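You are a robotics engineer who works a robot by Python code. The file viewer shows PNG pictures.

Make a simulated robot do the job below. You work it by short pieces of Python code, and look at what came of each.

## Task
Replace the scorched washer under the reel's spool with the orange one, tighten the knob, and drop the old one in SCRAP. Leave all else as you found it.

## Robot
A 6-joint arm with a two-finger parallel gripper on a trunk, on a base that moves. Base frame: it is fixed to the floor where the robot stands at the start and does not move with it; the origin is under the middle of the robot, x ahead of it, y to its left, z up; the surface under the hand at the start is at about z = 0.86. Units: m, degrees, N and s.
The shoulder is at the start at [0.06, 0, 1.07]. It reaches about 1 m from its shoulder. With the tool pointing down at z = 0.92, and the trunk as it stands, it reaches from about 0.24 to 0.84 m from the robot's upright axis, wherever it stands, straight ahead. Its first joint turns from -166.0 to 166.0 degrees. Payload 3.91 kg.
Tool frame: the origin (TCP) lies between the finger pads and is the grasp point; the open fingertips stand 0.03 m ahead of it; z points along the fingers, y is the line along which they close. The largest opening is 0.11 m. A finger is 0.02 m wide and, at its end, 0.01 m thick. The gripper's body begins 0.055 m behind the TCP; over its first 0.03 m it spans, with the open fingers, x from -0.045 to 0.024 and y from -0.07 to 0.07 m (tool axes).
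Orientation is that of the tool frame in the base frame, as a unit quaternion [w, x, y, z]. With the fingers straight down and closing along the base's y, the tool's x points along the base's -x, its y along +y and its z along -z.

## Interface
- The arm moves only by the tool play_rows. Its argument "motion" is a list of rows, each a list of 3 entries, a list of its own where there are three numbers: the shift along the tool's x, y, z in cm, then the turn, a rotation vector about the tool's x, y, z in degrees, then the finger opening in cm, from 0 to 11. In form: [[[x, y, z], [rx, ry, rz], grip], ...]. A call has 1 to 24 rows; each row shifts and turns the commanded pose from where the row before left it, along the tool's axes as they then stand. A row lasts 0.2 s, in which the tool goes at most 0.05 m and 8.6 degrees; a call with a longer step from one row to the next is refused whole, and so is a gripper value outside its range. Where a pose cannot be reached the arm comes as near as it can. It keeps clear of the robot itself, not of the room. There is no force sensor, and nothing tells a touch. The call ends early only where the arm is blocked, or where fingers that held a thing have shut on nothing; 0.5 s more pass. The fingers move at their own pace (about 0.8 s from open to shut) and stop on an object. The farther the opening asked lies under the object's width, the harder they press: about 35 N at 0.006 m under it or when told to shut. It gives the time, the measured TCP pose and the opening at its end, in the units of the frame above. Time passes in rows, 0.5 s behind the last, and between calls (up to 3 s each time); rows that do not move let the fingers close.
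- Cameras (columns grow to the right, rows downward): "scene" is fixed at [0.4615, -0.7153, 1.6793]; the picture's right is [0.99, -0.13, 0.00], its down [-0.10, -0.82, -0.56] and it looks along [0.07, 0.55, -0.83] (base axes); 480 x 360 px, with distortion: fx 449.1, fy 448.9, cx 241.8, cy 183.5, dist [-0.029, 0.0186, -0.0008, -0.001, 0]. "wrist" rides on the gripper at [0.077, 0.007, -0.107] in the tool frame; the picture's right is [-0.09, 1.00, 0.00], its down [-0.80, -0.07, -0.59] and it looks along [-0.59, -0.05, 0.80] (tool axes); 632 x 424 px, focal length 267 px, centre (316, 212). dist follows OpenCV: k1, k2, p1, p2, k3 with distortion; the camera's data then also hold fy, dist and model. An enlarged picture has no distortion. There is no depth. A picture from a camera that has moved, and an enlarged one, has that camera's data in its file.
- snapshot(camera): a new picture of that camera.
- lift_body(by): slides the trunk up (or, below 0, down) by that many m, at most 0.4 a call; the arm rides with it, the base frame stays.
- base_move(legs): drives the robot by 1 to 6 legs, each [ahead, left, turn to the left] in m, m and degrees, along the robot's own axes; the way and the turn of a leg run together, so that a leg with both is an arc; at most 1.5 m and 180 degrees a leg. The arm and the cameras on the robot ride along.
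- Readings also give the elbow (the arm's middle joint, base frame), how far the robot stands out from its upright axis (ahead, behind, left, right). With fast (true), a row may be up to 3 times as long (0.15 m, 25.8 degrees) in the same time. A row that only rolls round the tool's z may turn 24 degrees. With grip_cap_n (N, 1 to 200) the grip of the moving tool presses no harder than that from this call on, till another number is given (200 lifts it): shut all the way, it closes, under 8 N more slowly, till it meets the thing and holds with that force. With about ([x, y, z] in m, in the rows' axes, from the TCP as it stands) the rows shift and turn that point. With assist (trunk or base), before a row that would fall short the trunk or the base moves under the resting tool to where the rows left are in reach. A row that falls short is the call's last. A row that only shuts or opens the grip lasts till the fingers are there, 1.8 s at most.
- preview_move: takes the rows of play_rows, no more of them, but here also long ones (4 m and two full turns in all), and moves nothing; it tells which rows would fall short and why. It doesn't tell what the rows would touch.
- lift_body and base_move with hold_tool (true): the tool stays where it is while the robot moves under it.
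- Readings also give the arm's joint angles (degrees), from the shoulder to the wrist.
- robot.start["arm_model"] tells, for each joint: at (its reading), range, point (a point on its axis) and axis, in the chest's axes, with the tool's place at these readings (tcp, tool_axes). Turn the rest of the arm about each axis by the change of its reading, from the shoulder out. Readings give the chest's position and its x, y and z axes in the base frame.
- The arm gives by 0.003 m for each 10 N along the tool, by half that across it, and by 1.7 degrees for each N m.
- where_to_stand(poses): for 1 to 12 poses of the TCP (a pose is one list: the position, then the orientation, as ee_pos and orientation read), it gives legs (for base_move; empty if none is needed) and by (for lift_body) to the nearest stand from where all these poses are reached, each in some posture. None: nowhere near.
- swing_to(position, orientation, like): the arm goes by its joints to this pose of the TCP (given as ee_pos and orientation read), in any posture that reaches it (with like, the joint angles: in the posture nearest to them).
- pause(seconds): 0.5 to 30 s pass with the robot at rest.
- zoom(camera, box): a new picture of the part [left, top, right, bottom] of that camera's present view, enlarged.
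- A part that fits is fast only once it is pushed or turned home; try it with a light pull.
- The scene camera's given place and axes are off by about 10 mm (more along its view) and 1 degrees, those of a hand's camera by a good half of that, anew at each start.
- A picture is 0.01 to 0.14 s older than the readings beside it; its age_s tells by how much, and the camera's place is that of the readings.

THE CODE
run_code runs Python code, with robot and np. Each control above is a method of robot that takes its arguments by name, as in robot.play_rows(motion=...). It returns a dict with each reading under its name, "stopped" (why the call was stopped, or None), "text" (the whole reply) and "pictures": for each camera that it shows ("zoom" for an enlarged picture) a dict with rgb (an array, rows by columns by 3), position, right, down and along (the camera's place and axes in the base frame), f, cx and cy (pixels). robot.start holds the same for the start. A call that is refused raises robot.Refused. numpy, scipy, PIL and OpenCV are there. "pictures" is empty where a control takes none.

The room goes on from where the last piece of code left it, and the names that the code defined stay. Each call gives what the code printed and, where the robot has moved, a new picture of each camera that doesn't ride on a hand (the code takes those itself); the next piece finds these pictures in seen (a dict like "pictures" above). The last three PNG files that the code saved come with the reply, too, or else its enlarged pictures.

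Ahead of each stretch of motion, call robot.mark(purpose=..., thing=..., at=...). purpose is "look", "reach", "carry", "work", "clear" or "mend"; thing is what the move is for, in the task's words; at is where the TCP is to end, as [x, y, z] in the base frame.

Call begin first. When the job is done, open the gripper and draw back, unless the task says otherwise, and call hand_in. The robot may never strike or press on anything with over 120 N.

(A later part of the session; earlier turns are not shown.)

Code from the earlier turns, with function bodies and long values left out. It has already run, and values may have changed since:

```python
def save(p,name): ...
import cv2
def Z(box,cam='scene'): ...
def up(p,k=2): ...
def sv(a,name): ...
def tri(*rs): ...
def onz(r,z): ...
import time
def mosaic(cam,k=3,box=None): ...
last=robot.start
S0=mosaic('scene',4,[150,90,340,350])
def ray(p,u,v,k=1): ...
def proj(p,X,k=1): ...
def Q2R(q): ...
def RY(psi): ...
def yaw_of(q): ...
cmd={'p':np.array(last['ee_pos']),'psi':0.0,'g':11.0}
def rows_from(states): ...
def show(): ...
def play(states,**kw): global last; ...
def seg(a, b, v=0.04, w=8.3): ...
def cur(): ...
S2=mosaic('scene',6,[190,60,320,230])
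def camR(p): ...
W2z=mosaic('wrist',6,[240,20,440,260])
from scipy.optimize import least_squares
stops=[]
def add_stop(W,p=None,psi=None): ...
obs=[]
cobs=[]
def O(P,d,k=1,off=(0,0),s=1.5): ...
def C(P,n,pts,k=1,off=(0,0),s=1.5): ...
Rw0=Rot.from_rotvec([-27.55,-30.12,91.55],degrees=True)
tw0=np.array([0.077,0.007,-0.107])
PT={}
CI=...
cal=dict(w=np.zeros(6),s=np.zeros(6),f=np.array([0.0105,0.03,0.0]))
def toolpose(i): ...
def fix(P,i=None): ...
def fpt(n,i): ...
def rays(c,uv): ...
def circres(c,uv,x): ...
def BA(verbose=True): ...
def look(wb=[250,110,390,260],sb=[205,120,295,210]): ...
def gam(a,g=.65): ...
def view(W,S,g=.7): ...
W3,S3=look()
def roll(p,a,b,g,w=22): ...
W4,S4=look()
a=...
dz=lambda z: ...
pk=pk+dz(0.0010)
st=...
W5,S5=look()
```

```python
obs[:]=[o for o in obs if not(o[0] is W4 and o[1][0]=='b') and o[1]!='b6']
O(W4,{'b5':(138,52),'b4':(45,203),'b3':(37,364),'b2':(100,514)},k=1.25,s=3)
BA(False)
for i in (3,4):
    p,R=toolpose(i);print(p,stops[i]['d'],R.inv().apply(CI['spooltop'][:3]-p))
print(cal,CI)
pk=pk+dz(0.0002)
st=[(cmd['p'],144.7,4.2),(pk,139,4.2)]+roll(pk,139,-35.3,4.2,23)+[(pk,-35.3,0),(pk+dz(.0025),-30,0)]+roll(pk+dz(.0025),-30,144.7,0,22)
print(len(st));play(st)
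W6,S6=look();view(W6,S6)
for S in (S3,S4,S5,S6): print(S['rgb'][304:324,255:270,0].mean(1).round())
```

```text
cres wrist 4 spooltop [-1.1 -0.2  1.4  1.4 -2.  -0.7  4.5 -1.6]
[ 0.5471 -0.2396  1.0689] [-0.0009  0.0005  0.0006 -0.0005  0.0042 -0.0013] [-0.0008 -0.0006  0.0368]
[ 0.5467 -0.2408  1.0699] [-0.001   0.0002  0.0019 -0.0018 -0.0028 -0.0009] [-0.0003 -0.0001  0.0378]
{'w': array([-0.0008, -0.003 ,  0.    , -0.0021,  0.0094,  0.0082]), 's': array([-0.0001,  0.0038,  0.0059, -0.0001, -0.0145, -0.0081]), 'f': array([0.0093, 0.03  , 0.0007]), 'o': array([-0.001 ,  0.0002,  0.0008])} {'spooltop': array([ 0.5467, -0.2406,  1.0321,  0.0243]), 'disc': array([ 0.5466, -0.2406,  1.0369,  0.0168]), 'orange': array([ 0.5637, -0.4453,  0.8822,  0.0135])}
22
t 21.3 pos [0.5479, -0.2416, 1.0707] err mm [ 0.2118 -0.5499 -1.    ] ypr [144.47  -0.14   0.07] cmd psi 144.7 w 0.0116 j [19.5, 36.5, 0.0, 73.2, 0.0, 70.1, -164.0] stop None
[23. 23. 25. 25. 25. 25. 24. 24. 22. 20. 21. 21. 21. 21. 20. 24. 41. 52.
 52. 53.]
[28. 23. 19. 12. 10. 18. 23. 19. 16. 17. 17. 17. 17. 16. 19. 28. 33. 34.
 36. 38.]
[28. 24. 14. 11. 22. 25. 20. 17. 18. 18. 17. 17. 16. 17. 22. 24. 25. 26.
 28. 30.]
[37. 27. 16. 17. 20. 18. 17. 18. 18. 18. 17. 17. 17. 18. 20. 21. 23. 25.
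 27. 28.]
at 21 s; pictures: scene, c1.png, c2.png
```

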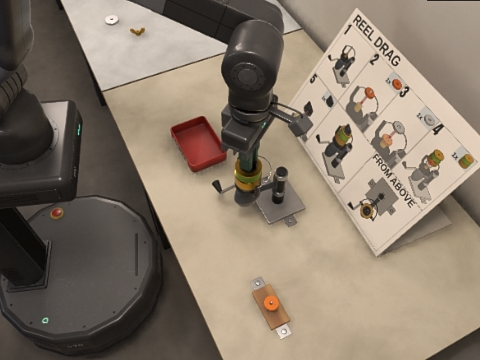

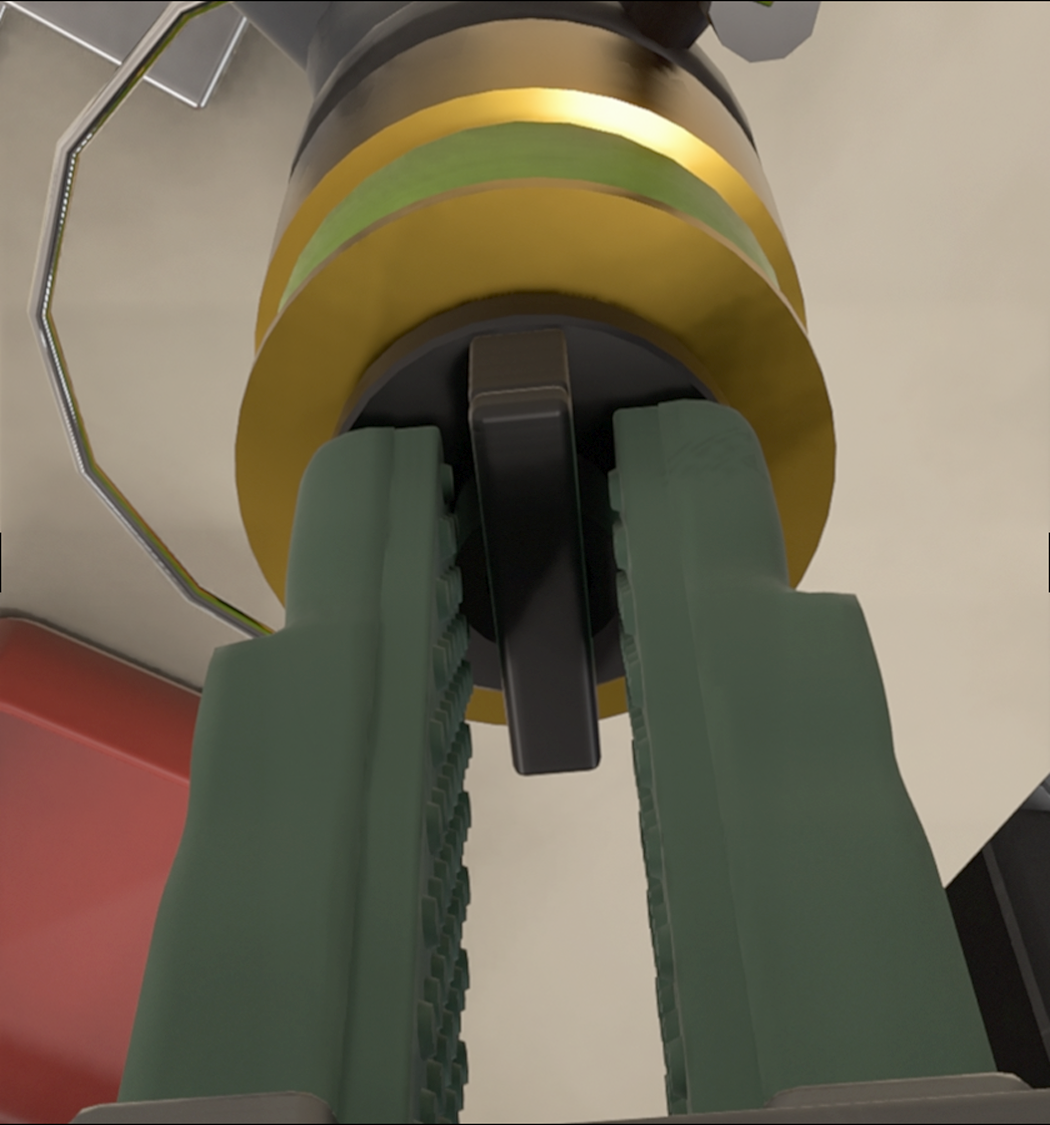

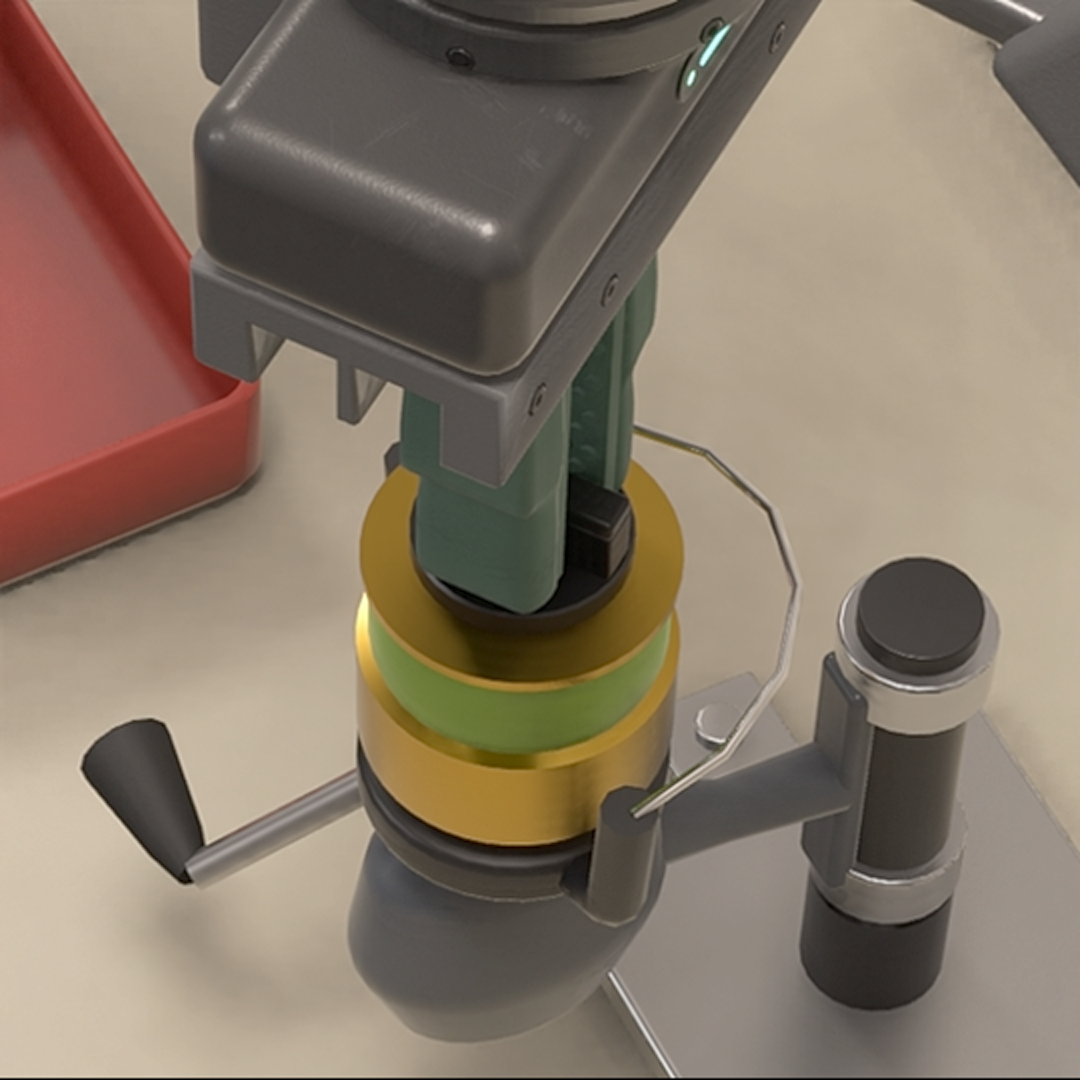

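```python
def shift(A,B,box,m=14):
    x0,y0,x1,y1=box;k=4
    f=lambda a:cv2.resize(np.sqrt(a.astype(np.float32)),None,fx=k,fy=k,interpolation=cv2.INTER_CUBIC)
    r=cv2.matchTemplate(f(B['rgb'][y0-m:y1+m,x0-m:x1+m]),f(A['rgb'][y0:y1,x0:x1]),cv2.TM_CCOEFF_NORMED)
    _,mx,_,l=cv2.minMaxLoc(r);return np.array(l)/k-m,round(mx,3)
def stroke():
    global pk
    pk=pk+dz(0.0005)
    play([(cmd['p'],144.7,4.2),(pk,139,4.2)]+roll(pk,139,-35.3,4.2,23)+[(pk,-35.3,0),(pk+dz(.003),-30,0)]+roll(pk+dz(.003),-30,144.7,0,22))
pk=pk+[-0.0003,0.0001,0]
stroke()
W7,S7=look();view(W7,S7)
print(shift(S5,S6,(290,262,325,310)),shift(S5,S7,(290,262,325,310)))
```

```text
t 27.7 pos [0.5479, -0.2416, 1.0706] err mm [ 0.5118 -0.6499 -2.1   ] ypr [144.72   0.04   0.25] cmd psi 144.7 w 0.0116 j [19.5, 36.6, 0.0, 73.1, 0.1, 70.4, -164.3] stop None
(array([ 0.5, -1.5]), 0.994) (array([ 0.25, -2.25]), 0.994)
at 28 s; pictures: scene, c1.png, c2.png
```

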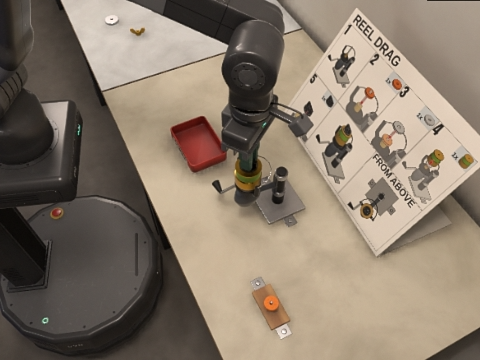

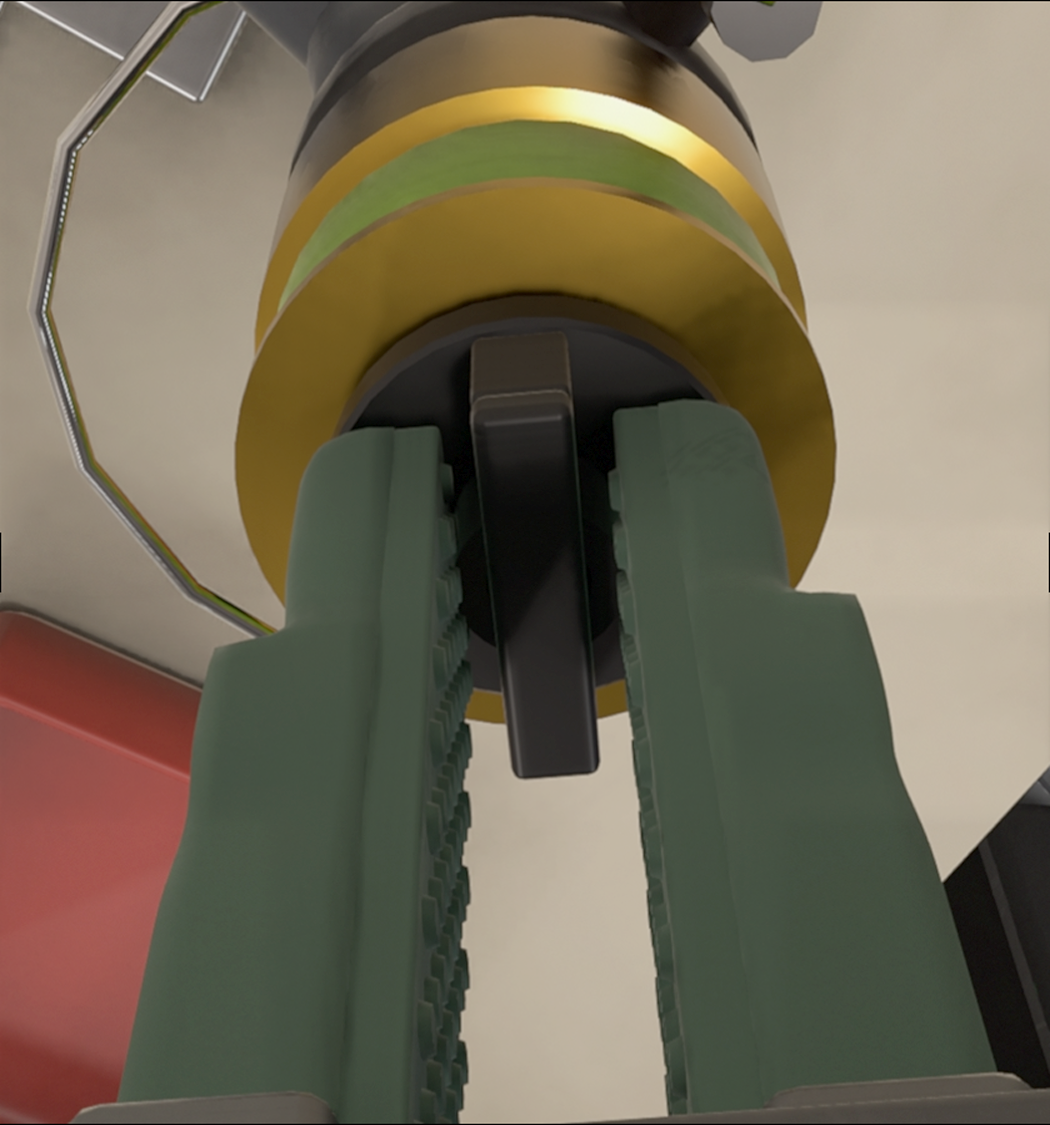

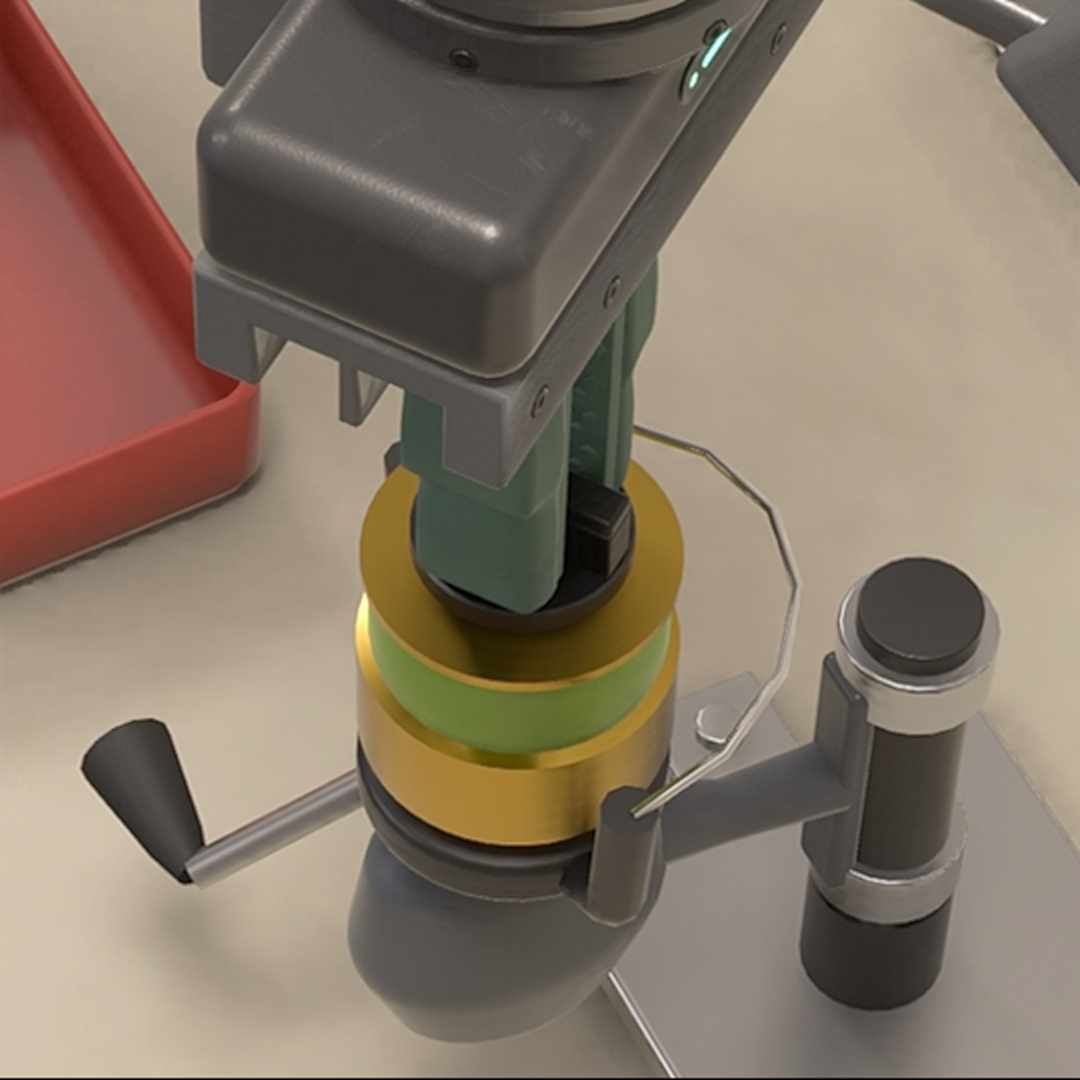

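```python
pk=pk+[-0.0003,0.0001,0.0003]
stroke()
W8,S8=look();view(W8,S8)
print(shift(S5,S8,(290,262,325,310)))
```

```text
t 33.7 pos [0.5477, -0.2399, 1.0723] err mm [ 0.6118  0.9501 -1.2   ] ypr [144.83   0.07  -0.22] cmd psi 144.7 w 0.0116 j [19.4, 36.4, 0.0, 73.2, -0.2, 70.2, -164.2] stop None
(array([ 0.5 , -3.25]), 0.992)
at 34 s; pictures: scene, c1.png, c2.png
```

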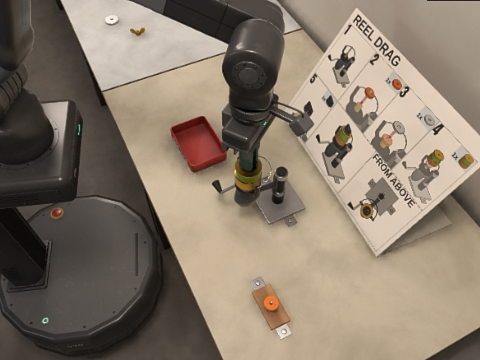

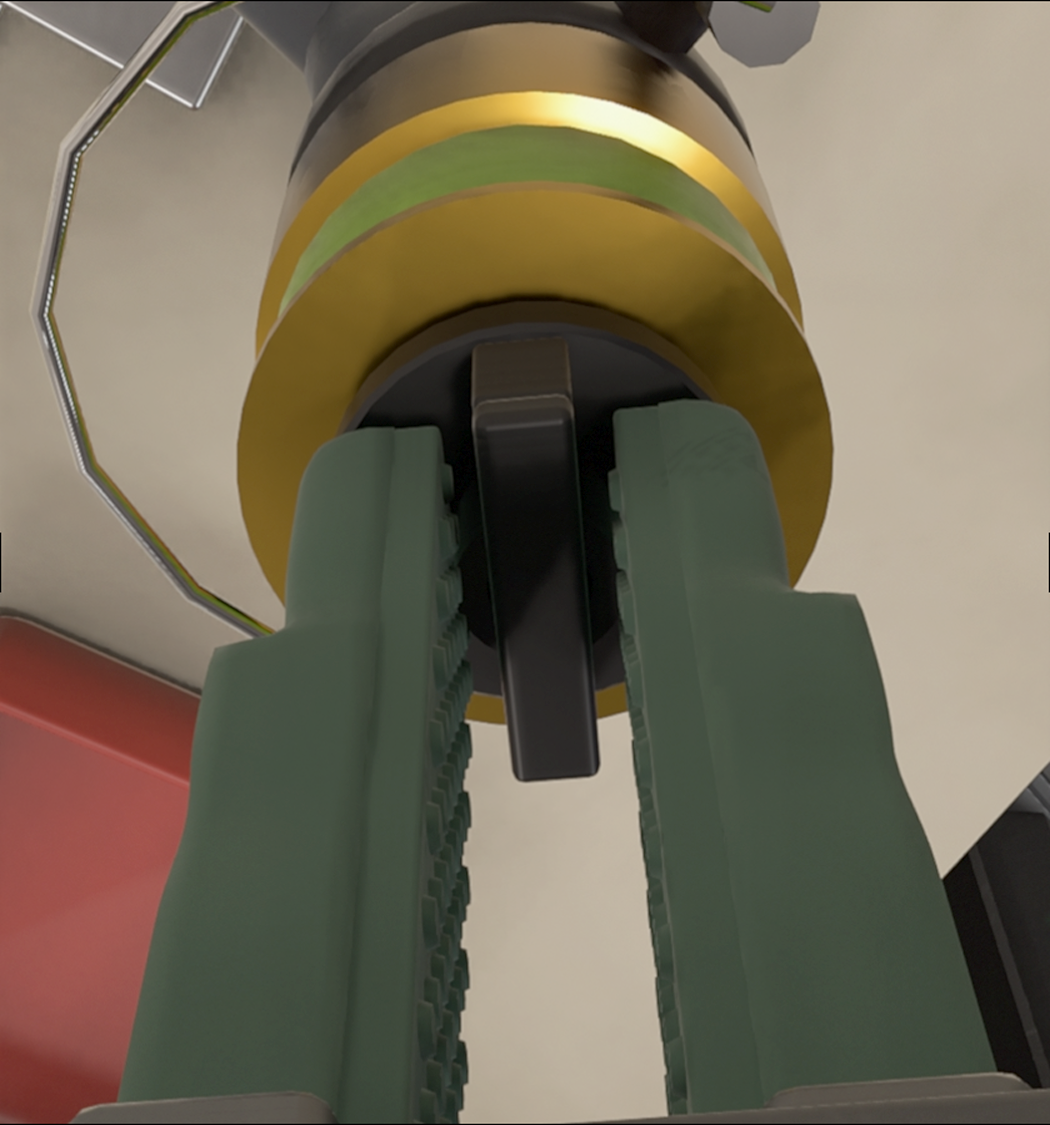

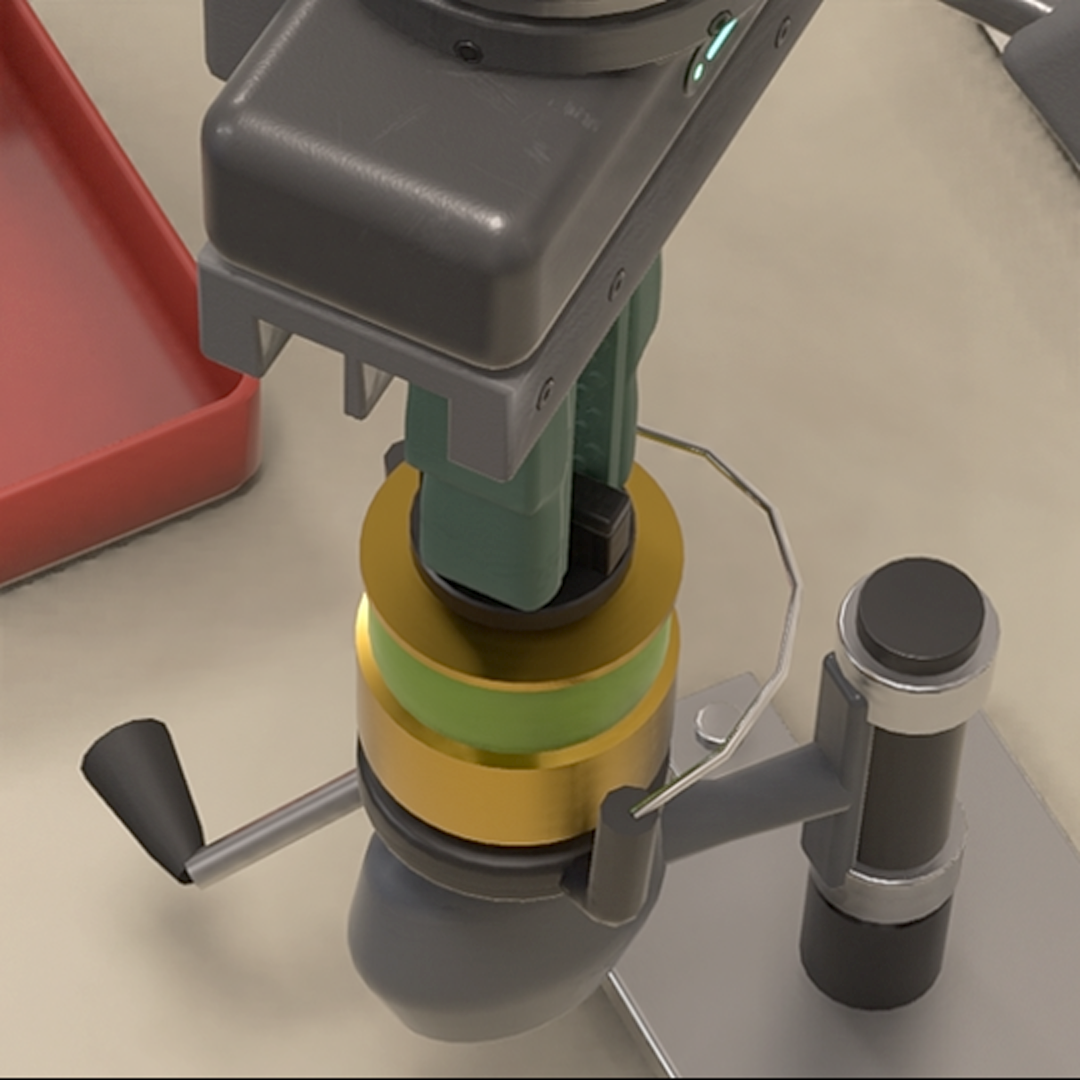

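```python
def BA(verbose=True,free=None):
    names=sorted({o[1] for o in obs if o[1][0]!='F'})
    for n in names:
        if n not in PT:
            rs=[]
            for o in obs:
                if o[1]==n:
                    a,d=ray(fix(o[0]),o[2],o[3])
                    if n[0]=='T': p,R=toolpose(o[0]['stop']);a=R.inv().apply(a-p);d=R.inv().apply(d)
                    rs.append((a,d))
            PT[n]=tri(*rs)[0]
    cn=sorted({c[1] for c in cobs})
    def unpack(x):
        cal['w']=x[:6];cal['s']=x[6:12];cal['f']=x[12:15];cal['o']=x[15:18];j=18
        for s in stops: s['d']=x[j:j+6];j+=6
        for n in names: PT[n]=x[j:j+3];j+=3
        for n in cn: CI[n]=x[j:j+4];j+=4
    x0=np.concatenate([cal['w'],cal['s'],cal['f'],cal.get('o',np.zeros(3))]+[s.get('d',np.zeros(6)) for s in stops]+[PT[n] for n in names]+[CI[n] for n in cn])
    def res(x,rep=False):
        unpack(x);r=[cal['w'][:3]/.005,cal['w'][3:]/.01,cal['s'][:3]/.012,cal['s'][3:]/.018,(cal['f']-[.0105,.03,0])/[.001,.0005,.0005],cal['o']/.002]
        TP=[toolpose(i) for i in range(len(stops))]
        for (p,R),s in zip(TP,stops):
            r+=[(s['d'][:3]-cal['o'])/.002,s['d'][3:]/.004,(p-s['ee'])/.0007,(R*s['R'].inv()).as_rotvec()/.002,(p+R.apply(tw0)-s['cpos'])/.001,(R*Rw0*s['cR'].inv()).as_rotvec()/.002]
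        cache={}
        def F(P):
            if id(P) not in cache: cache[id(P)]=fix(P)
            return cache[id(P)]
        for P,n,u,v,s in obs:
            p,R=TP[P['stop']]
            X=fpt(n,P['stop']) if n[0]=='F' else (p+R.apply(PT[n].copy()) if n[0]=='T' else PT[n])
            e=(proj(F(P),X)-[u,v])/s;r.append(e)
            if rep and abs(e).max()>1.8: print('res',P['cam'],P['stop'],n,e*s)
        for P,n,uv,s in cobs:
            e=circres(F(P),uv,CI[n])/s;r.append(e)
            if rep and abs(e).max()>1.8: print('cres',P['cam'],P['stop'],n,(e*s).round(1))
        return np.concatenate(r)
    so=least_squares(res,x0,loss='soft_l1',f_scale=1.5,x_scale=0.001,max_nfev=15);res(so.x,True)
    if verbose:
        print('cost',so.cost,len(so.fun),len(x0));print(cal)
        for i,s in enumerate(stops): print(i,toolpose(i)[0],(s['d'][:3]*1000).round(1),np.degrees(s['d'][3:]).round(2))
        for n in cn: print(n,CI[n])
for S,l in ((S4,[(490,400),(578,299),(783,61),(431,52),(685,45)]),(S5,[(531,402),(605,295),(777,42),(458,61),(710,36)]),(S6,[(538,399),(610,292),(778,38),(460,58),(712,31)]),(S7,[(541,402),(612,294),(780,40),(463,59),(716,32)]),(S8,[(545,393),(617,285),(783,32),(468,50),(720,23)])):
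    O(S,{'T%d'%i:x for i,x in enumerate(l)},k=2,s=.8)
O(W4,{'p3':(216,140)},k=1.25,s=2.5);O(S2,{'p3':(475,980)})
O(W5,{'p3':(194,92),'b4':(62,140),'b3':(35,303),'b2':(79,460),'b1':(191,587)},k=1.25,s=2.5)
O(W6,{'p3':(200,105),'b4':(68,152),'b3':(40,314),'b2':(84,470),'b1':(195,595)},k=1.25,s=2.5)
O(W7,{'p3':(199,98),'b4':(67,148),'b3':(39,310),'b2':(83,466),'b1':(194,592)},k=1.25,s=2.5)
O(W8,{'p3':(194,105),'b4':(69,152),'b3':(42,314),'b2':(86,468),'b1':(196,594)},k=1.25,s=2.5)
O(W2z,{'b1':(634,481)},s=2.5)
C(W5,'spooltop',[(535,179),(232,455),(837,440),(490,718)],k=1.25,s=2)
C(W6,'spooltop',[(535,189),(235,462),(836,450),(490,723)],k=1.25,s=2)
C(W7,'spooltop',[(535,188),(235,462),(836,450),(490,722)],k=1.25,s=2)
C(W8,'spooltop',[(535,191),(237,462),(833,450),(490,723)],k=1.25,s=2)
t=time.time();BA();print(time.time()-t)
for i in range(3,9):
    p,R=toolpose(i);print(R.inv().apply(CI['spooltop'][:3]-p))
print(last['text'])
```

```text
res scene 5 T0 [1.4744 0.2715]
res scene 2 p3 [-134.6197 -160.9709]
cres wrist 4 spooltop [ 0.5  0.   1.7  0.3 -2.5 -1.   5.7 -0.5]
cost 355.3624242401636 524 168
{'w': array([-0.001 , -0.003 , -0.0001, -0.0025,  0.0113,  0.0083]), 's': array([ 0.0004,  0.0034,  0.0054,  0.0008, -0.0139, -0.0082]), 'f': array([0.0093, 0.03  , 0.0007]), 'o': array([-0.0005, -0.    ,  0.0003])}
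0 [0.4867 0.1378 1.184 ] [0.1 0.5 0.7] [-0.05 -0.04  0.03]
1 [ 0.5184 -0.0802  1.1664] [-1.6 -0.2  1.4] [0.01 0.12 0.06]
2 [ 0.5417 -0.2357  1.1057] [-1.3 -0.7  0.7] [ 0.26 -0.07  0.15]
3 [ 0.5472 -0.2397  1.0691] [-0.8  0.4  0.8] [-0.04  0.24 -0.08]
4 [ 0.5471 -0.2411  1.0702] [-0.6 -0.   2.2] [-0.07 -0.09 -0.03]
5 [ 0.5466 -0.2406  1.0704] [-1.1  0.4 -0.6] [ 0.22  0.22 -0.03]
6 [ 0.5473 -0.2411  1.0712] [-0.4 -0.1 -0.5] [ 0.05 -0.02 -0.1 ]
7 [ 0.5473 -0.2411  1.0712] [-0.1 -0.2 -1.5] [0.2  0.14 0.03]
8 [ 0.5479 -0.2414  1.0724] [ 0.8 -0.6 -1.1] [-0.08  0.11  0.07]
disc [ 0.5467 -0.2406  1.037   0.0168]
orange [ 0.5637 -0.4451  0.882   0.0135]
spooltop [ 0.5468 -0.2407  1.0322  0.0244]
3.3483240604400635
[-0.0009 -0.0006  0.037 ]
[-0.0005 -0.0001  0.0381]
[ 0.0004 -0.      0.0382]
[-0.0007  0.      0.039 ]
[-0.0006  0.      0.039 ]
[-0.0013 -0.      0.0402]
t: 33.7
ee_pos: [0.5477, -0.2399, 1.0723]
orientation: [0.002, 0.953, -0.302, 0.0]
width: 0.0116
joint angles: [19.4, 36.4, 0.0, 73.2, -0.2, 70.2, -164.2]
elbow: [0.2627, -0.0698, 1.445]
joints allow a turn about the tool's z of: [330.0, 0.0]
trunk travel left (down, up): [-0.485, 0.055]
robot x, y, heading: [-0.0028, -0.004, -0.1]
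stands out: [0.633, 0.28, 0.28, 0.316]
chest position: [0.0018, -0.0015, 1.0707]
chest axes: [[1.0, 0.0, -0.0019], [0.0, 1.0, 0.001], [0.0019, -0.001, 1.0]]
at 34 s; pictures: none, as the robot has not moved
```

```python
obs[:]=[o for o in obs if o[1]!='p3']
pk=pk+[-0.0004,0.0003,0.0]
stroke()
W9,S9=look();view(W9,S9)
print(shift(S5,S9,(290,262,325,310)))
```

```text
t 39.7 pos [0.5476, -0.2399, 1.0723] err mm [ 0.9118  0.6501 -1.7   ] ypr [144.62  -0.04  -0.25] cmd psi 144.7 w 0.0116 j [19.4, 36.3, 0.0, 73.3, -0.2, 70.1, -164.0] stop None
(array([ 0.25, -4.  ]), 0.991)
at 40 s; pictures: scene, c1.png, c2.png
```

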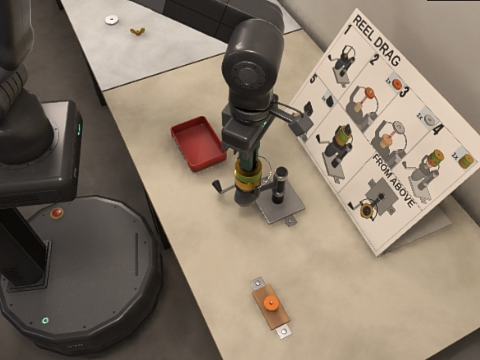

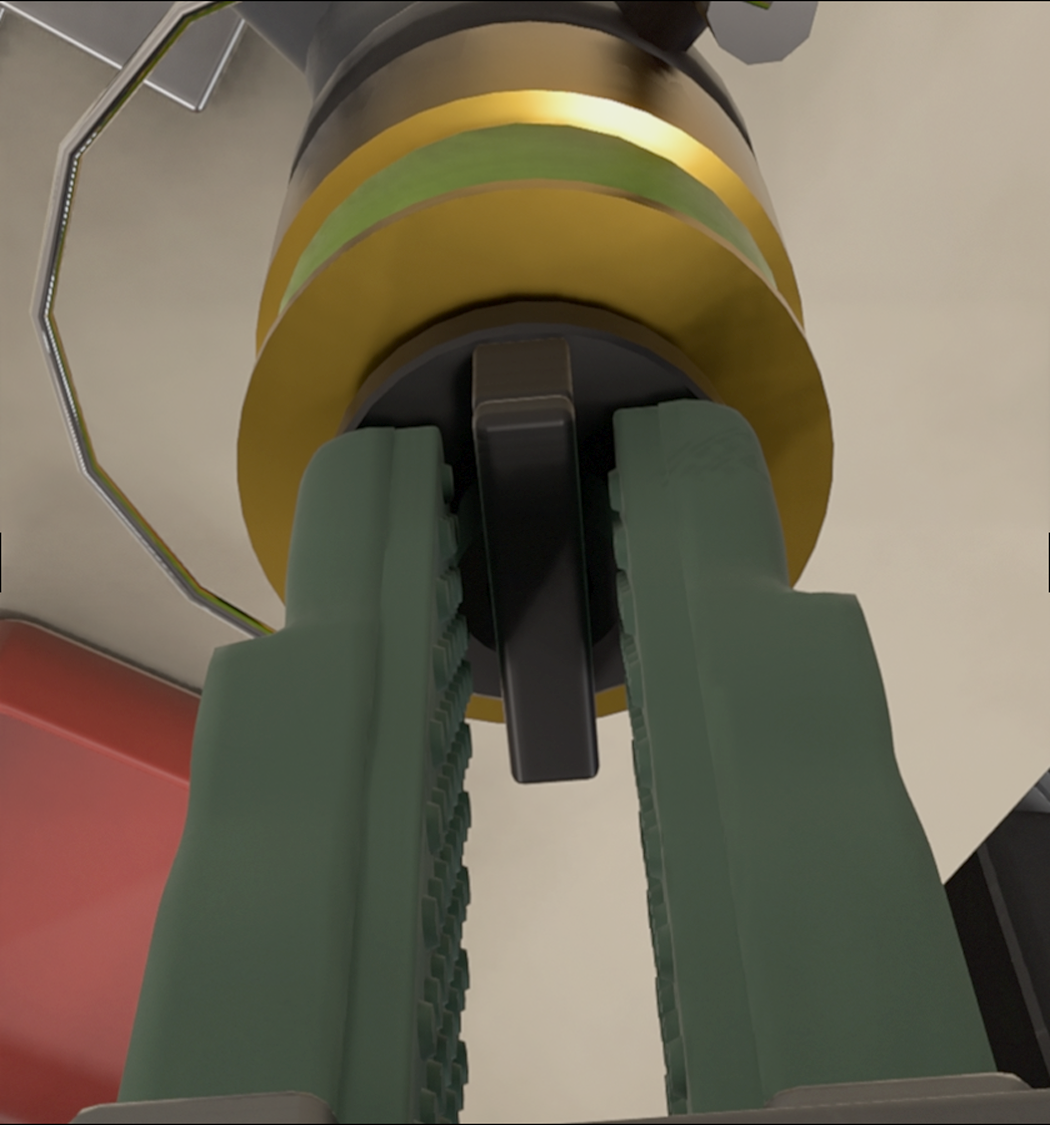

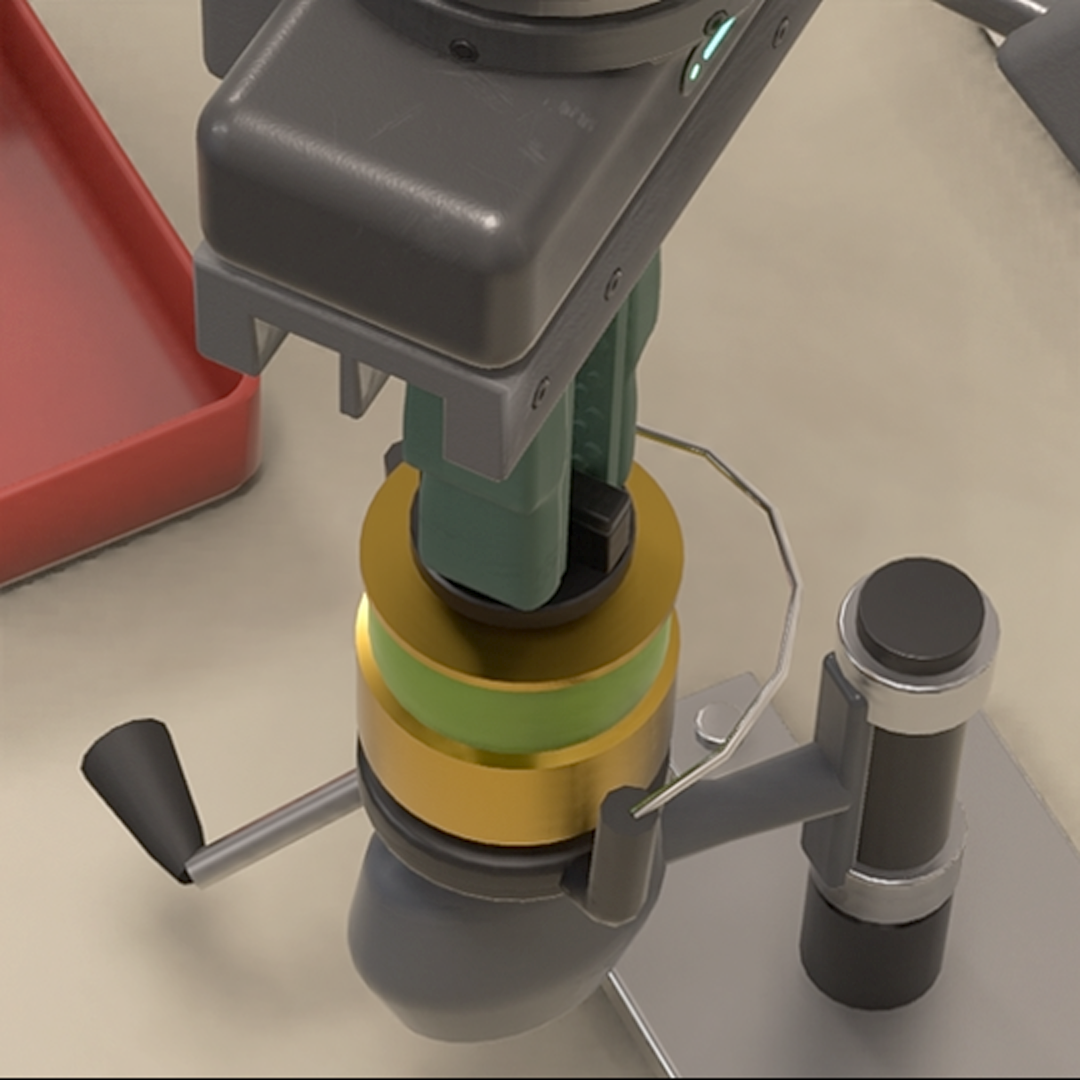

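```python
total=1115;prev=-4.0
for k in range(3):
    pk=pk+[-0.0001,0.0001,0.0001]
    stroke();total+=180
    Sx=mosaic('scene',6,[205,120,295,210]);s,q=shift(S5,Sx,(290,262,325,310),20);print(total,s,q)
    d=prev-s[1];prev=s[1]
    if d>1.7 or d<0.4: break
W10,S10=look();view(W10,S10)
```

```text
t 46.3 pos [0.5474, -0.2414, 1.0747] err mm [ 0.8118 -0.9499  0.1   ] ypr [144.98  -0.04  -0.25] cmd psi 144.7 w 0.0116 j [19.4, 36.3, 0.0, 73.2, -0.2, 70.3, -164.3] stop None
1295 [ 0.5  -5.25] 0.989
t 52.3 pos [0.5469, -0.2417, 1.0764] err mm [ 0.4118 -1.3499  1.2   ] ypr [144.73  -0.43   0.22] cmd psi 144.7 w 0.0116 j [19.6, 36.1, 0.0, 72.9, 0.3, 70.6, -164.5] stop None
1475 [ -1.25 -13.  ] 0.979
at 52 s; pictures: scene, c1.png, c2.png
```

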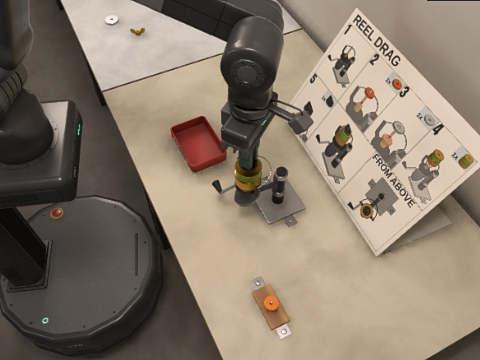

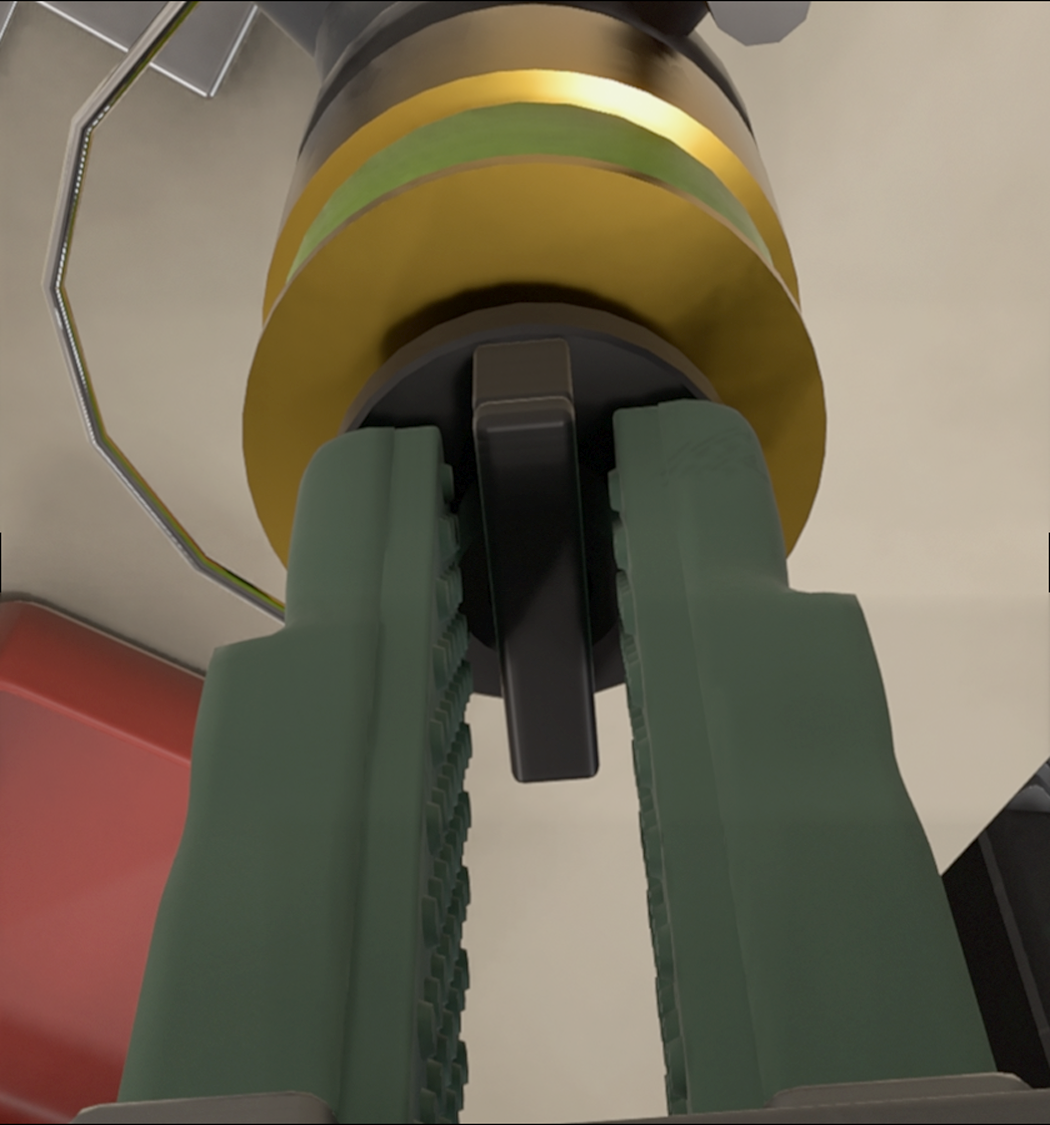

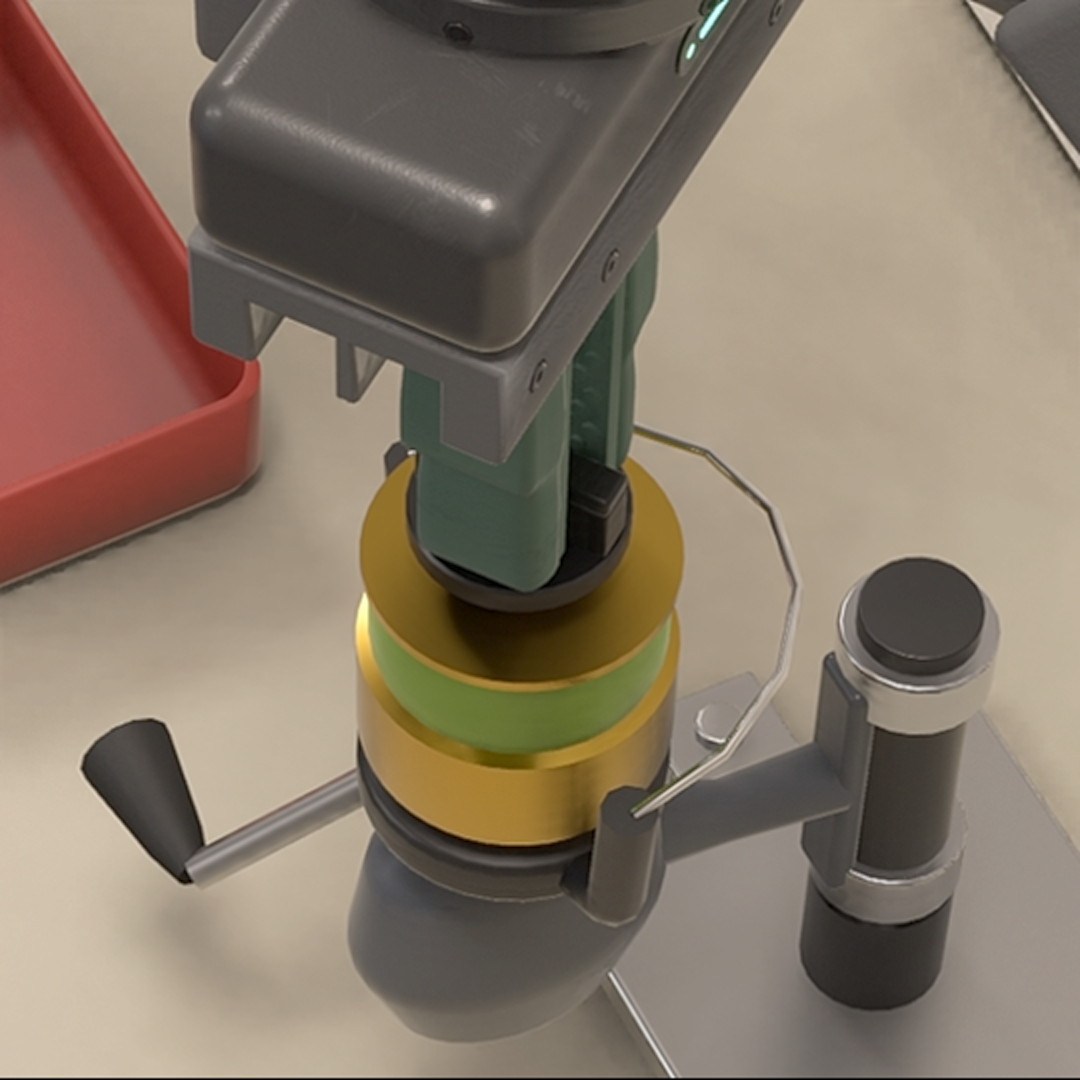

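```python
A=np.array([0.5468,-0.2407]);th=np.radians(18.7);U=np.array([np.cos(th),np.sin(th)]);V=np.array([-np.sin(th),np.cos(th)])
def spot(u,v,z): return np.r_[A+u*U+v*V,z]
def uv(X): return np.array([(X[:2]-A)@U,(X[:2]-A)@V])
print('edge',uv(onz(ray(fix(S0),0,435),.86)),uv(onz(ray(fix(S0),274,1040),.86)))
def path(wps,psi=None,g=None,v0=0.008,v1=0.004,vmax=0.045,acc=0.012,rad=0.04,turn=(0.1,0.85),gw=(0.0,0.6)):
    # flowing path through way points with rounded corners; speeds in m per row
    P=[cmd['p'].copy()]+[np.array(w,float) for w in wps];pts=[P[0]]
    rads=rad if hasattr(rad,'__len__') else [rad]*len(P)
    for i in range(1,len(P)-1):
        a,b=P[i-1]-P[i],P[i+1]-P[i];la,lb=np.linalg.norm(a),np.linalg.norm(b)
        r=min(rads[i-1],la*(1 if i==1 else .5),lb*(1 if i==len(P)-2 else .5))
        for t in np.linspace(0,1,20): pts.append(P[i]+a/la*r*(1-t)**2+b/lb*r*t**2)
    pts.append(P[-1]);pts=np.array(pts);s=np.r_[0,np.cumsum(np.linalg.norm(np.diff(pts,axis=0),axis=1))];L=s[-1]
    psi=cmd['psi'] if psi is None else psi;g=cmd['g'] if g is None else g
    ss=np.linspace(0,L,600);v=np.minimum(vmax,np.minimum(np.sqrt(v0**2+2*acc*ss),np.sqrt(v1**2+2*acc*.6*(L-ss))))
    dp=abs(psi-cmd['psi'])
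    if dp>0: v=np.where((ss>=turn[0]*L-1e-3)&(ss<=turn[1]*L+1e-3),np.minimum(v,8.2/dp*L*(turn[1]-turn[0])),v)
    T=np.r_[0,np.cumsum(np.diff(ss)/(v[1:]+v[:-1])*2)];n=int(np.ceil(T[-1]))
    out=[]
    for x in np.interp(np.arange(1,n+1)/n*T[-1],T,ss):
        f=lambda w:np.clip((x/L-w[0])/(w[1]-w[0]),0,1)
        out.append((np.array([np.interp(x,s,pts[:,j]) for j in range(3)]),cmd['psi']+(psi-cmd['psi'])*f(turn),cmd['g']+(g-cmd['g'])*f(gw)))
    return out
pk_free=cmd['p'].copy();print(pk_free)
KN=spot(0.085,-0.20,0.8965)
robot.mark(purpose='carry',thing='knob',at=list(KN))
st=path([cmd['p']+dz(.045),np.r_[KN[:2],1.06],KN],psi=108.7,rad=[.028,.09],v0=.004,acc=.009)
print(len(st));play(st)
W11,S11=look(sb=[270,235,360,325]);view(W11,S11)
Sr=mosaic('scene',6,[215,140,295,205]);sv(up(Sr,2),'c3.png')
```

```text
edge [-0.1701  0.1254] [-0.1693 -0.2262]
[ 0.5465 -0.2404  1.0752]
15
t 56.4 pos [0.6913, -0.4026, 0.8976] err mm [-0.1355  0.29    1.1   ] ypr [108.71  -0.03  -0.16] cmd psi 108.7 w 0.0116 j [27.5, 75.0, 0.0, 27.1, -0.2, 77.7, -136.3] stop None
at 56 s; pictures: scene, c1.png, c2.png, c3.png
```

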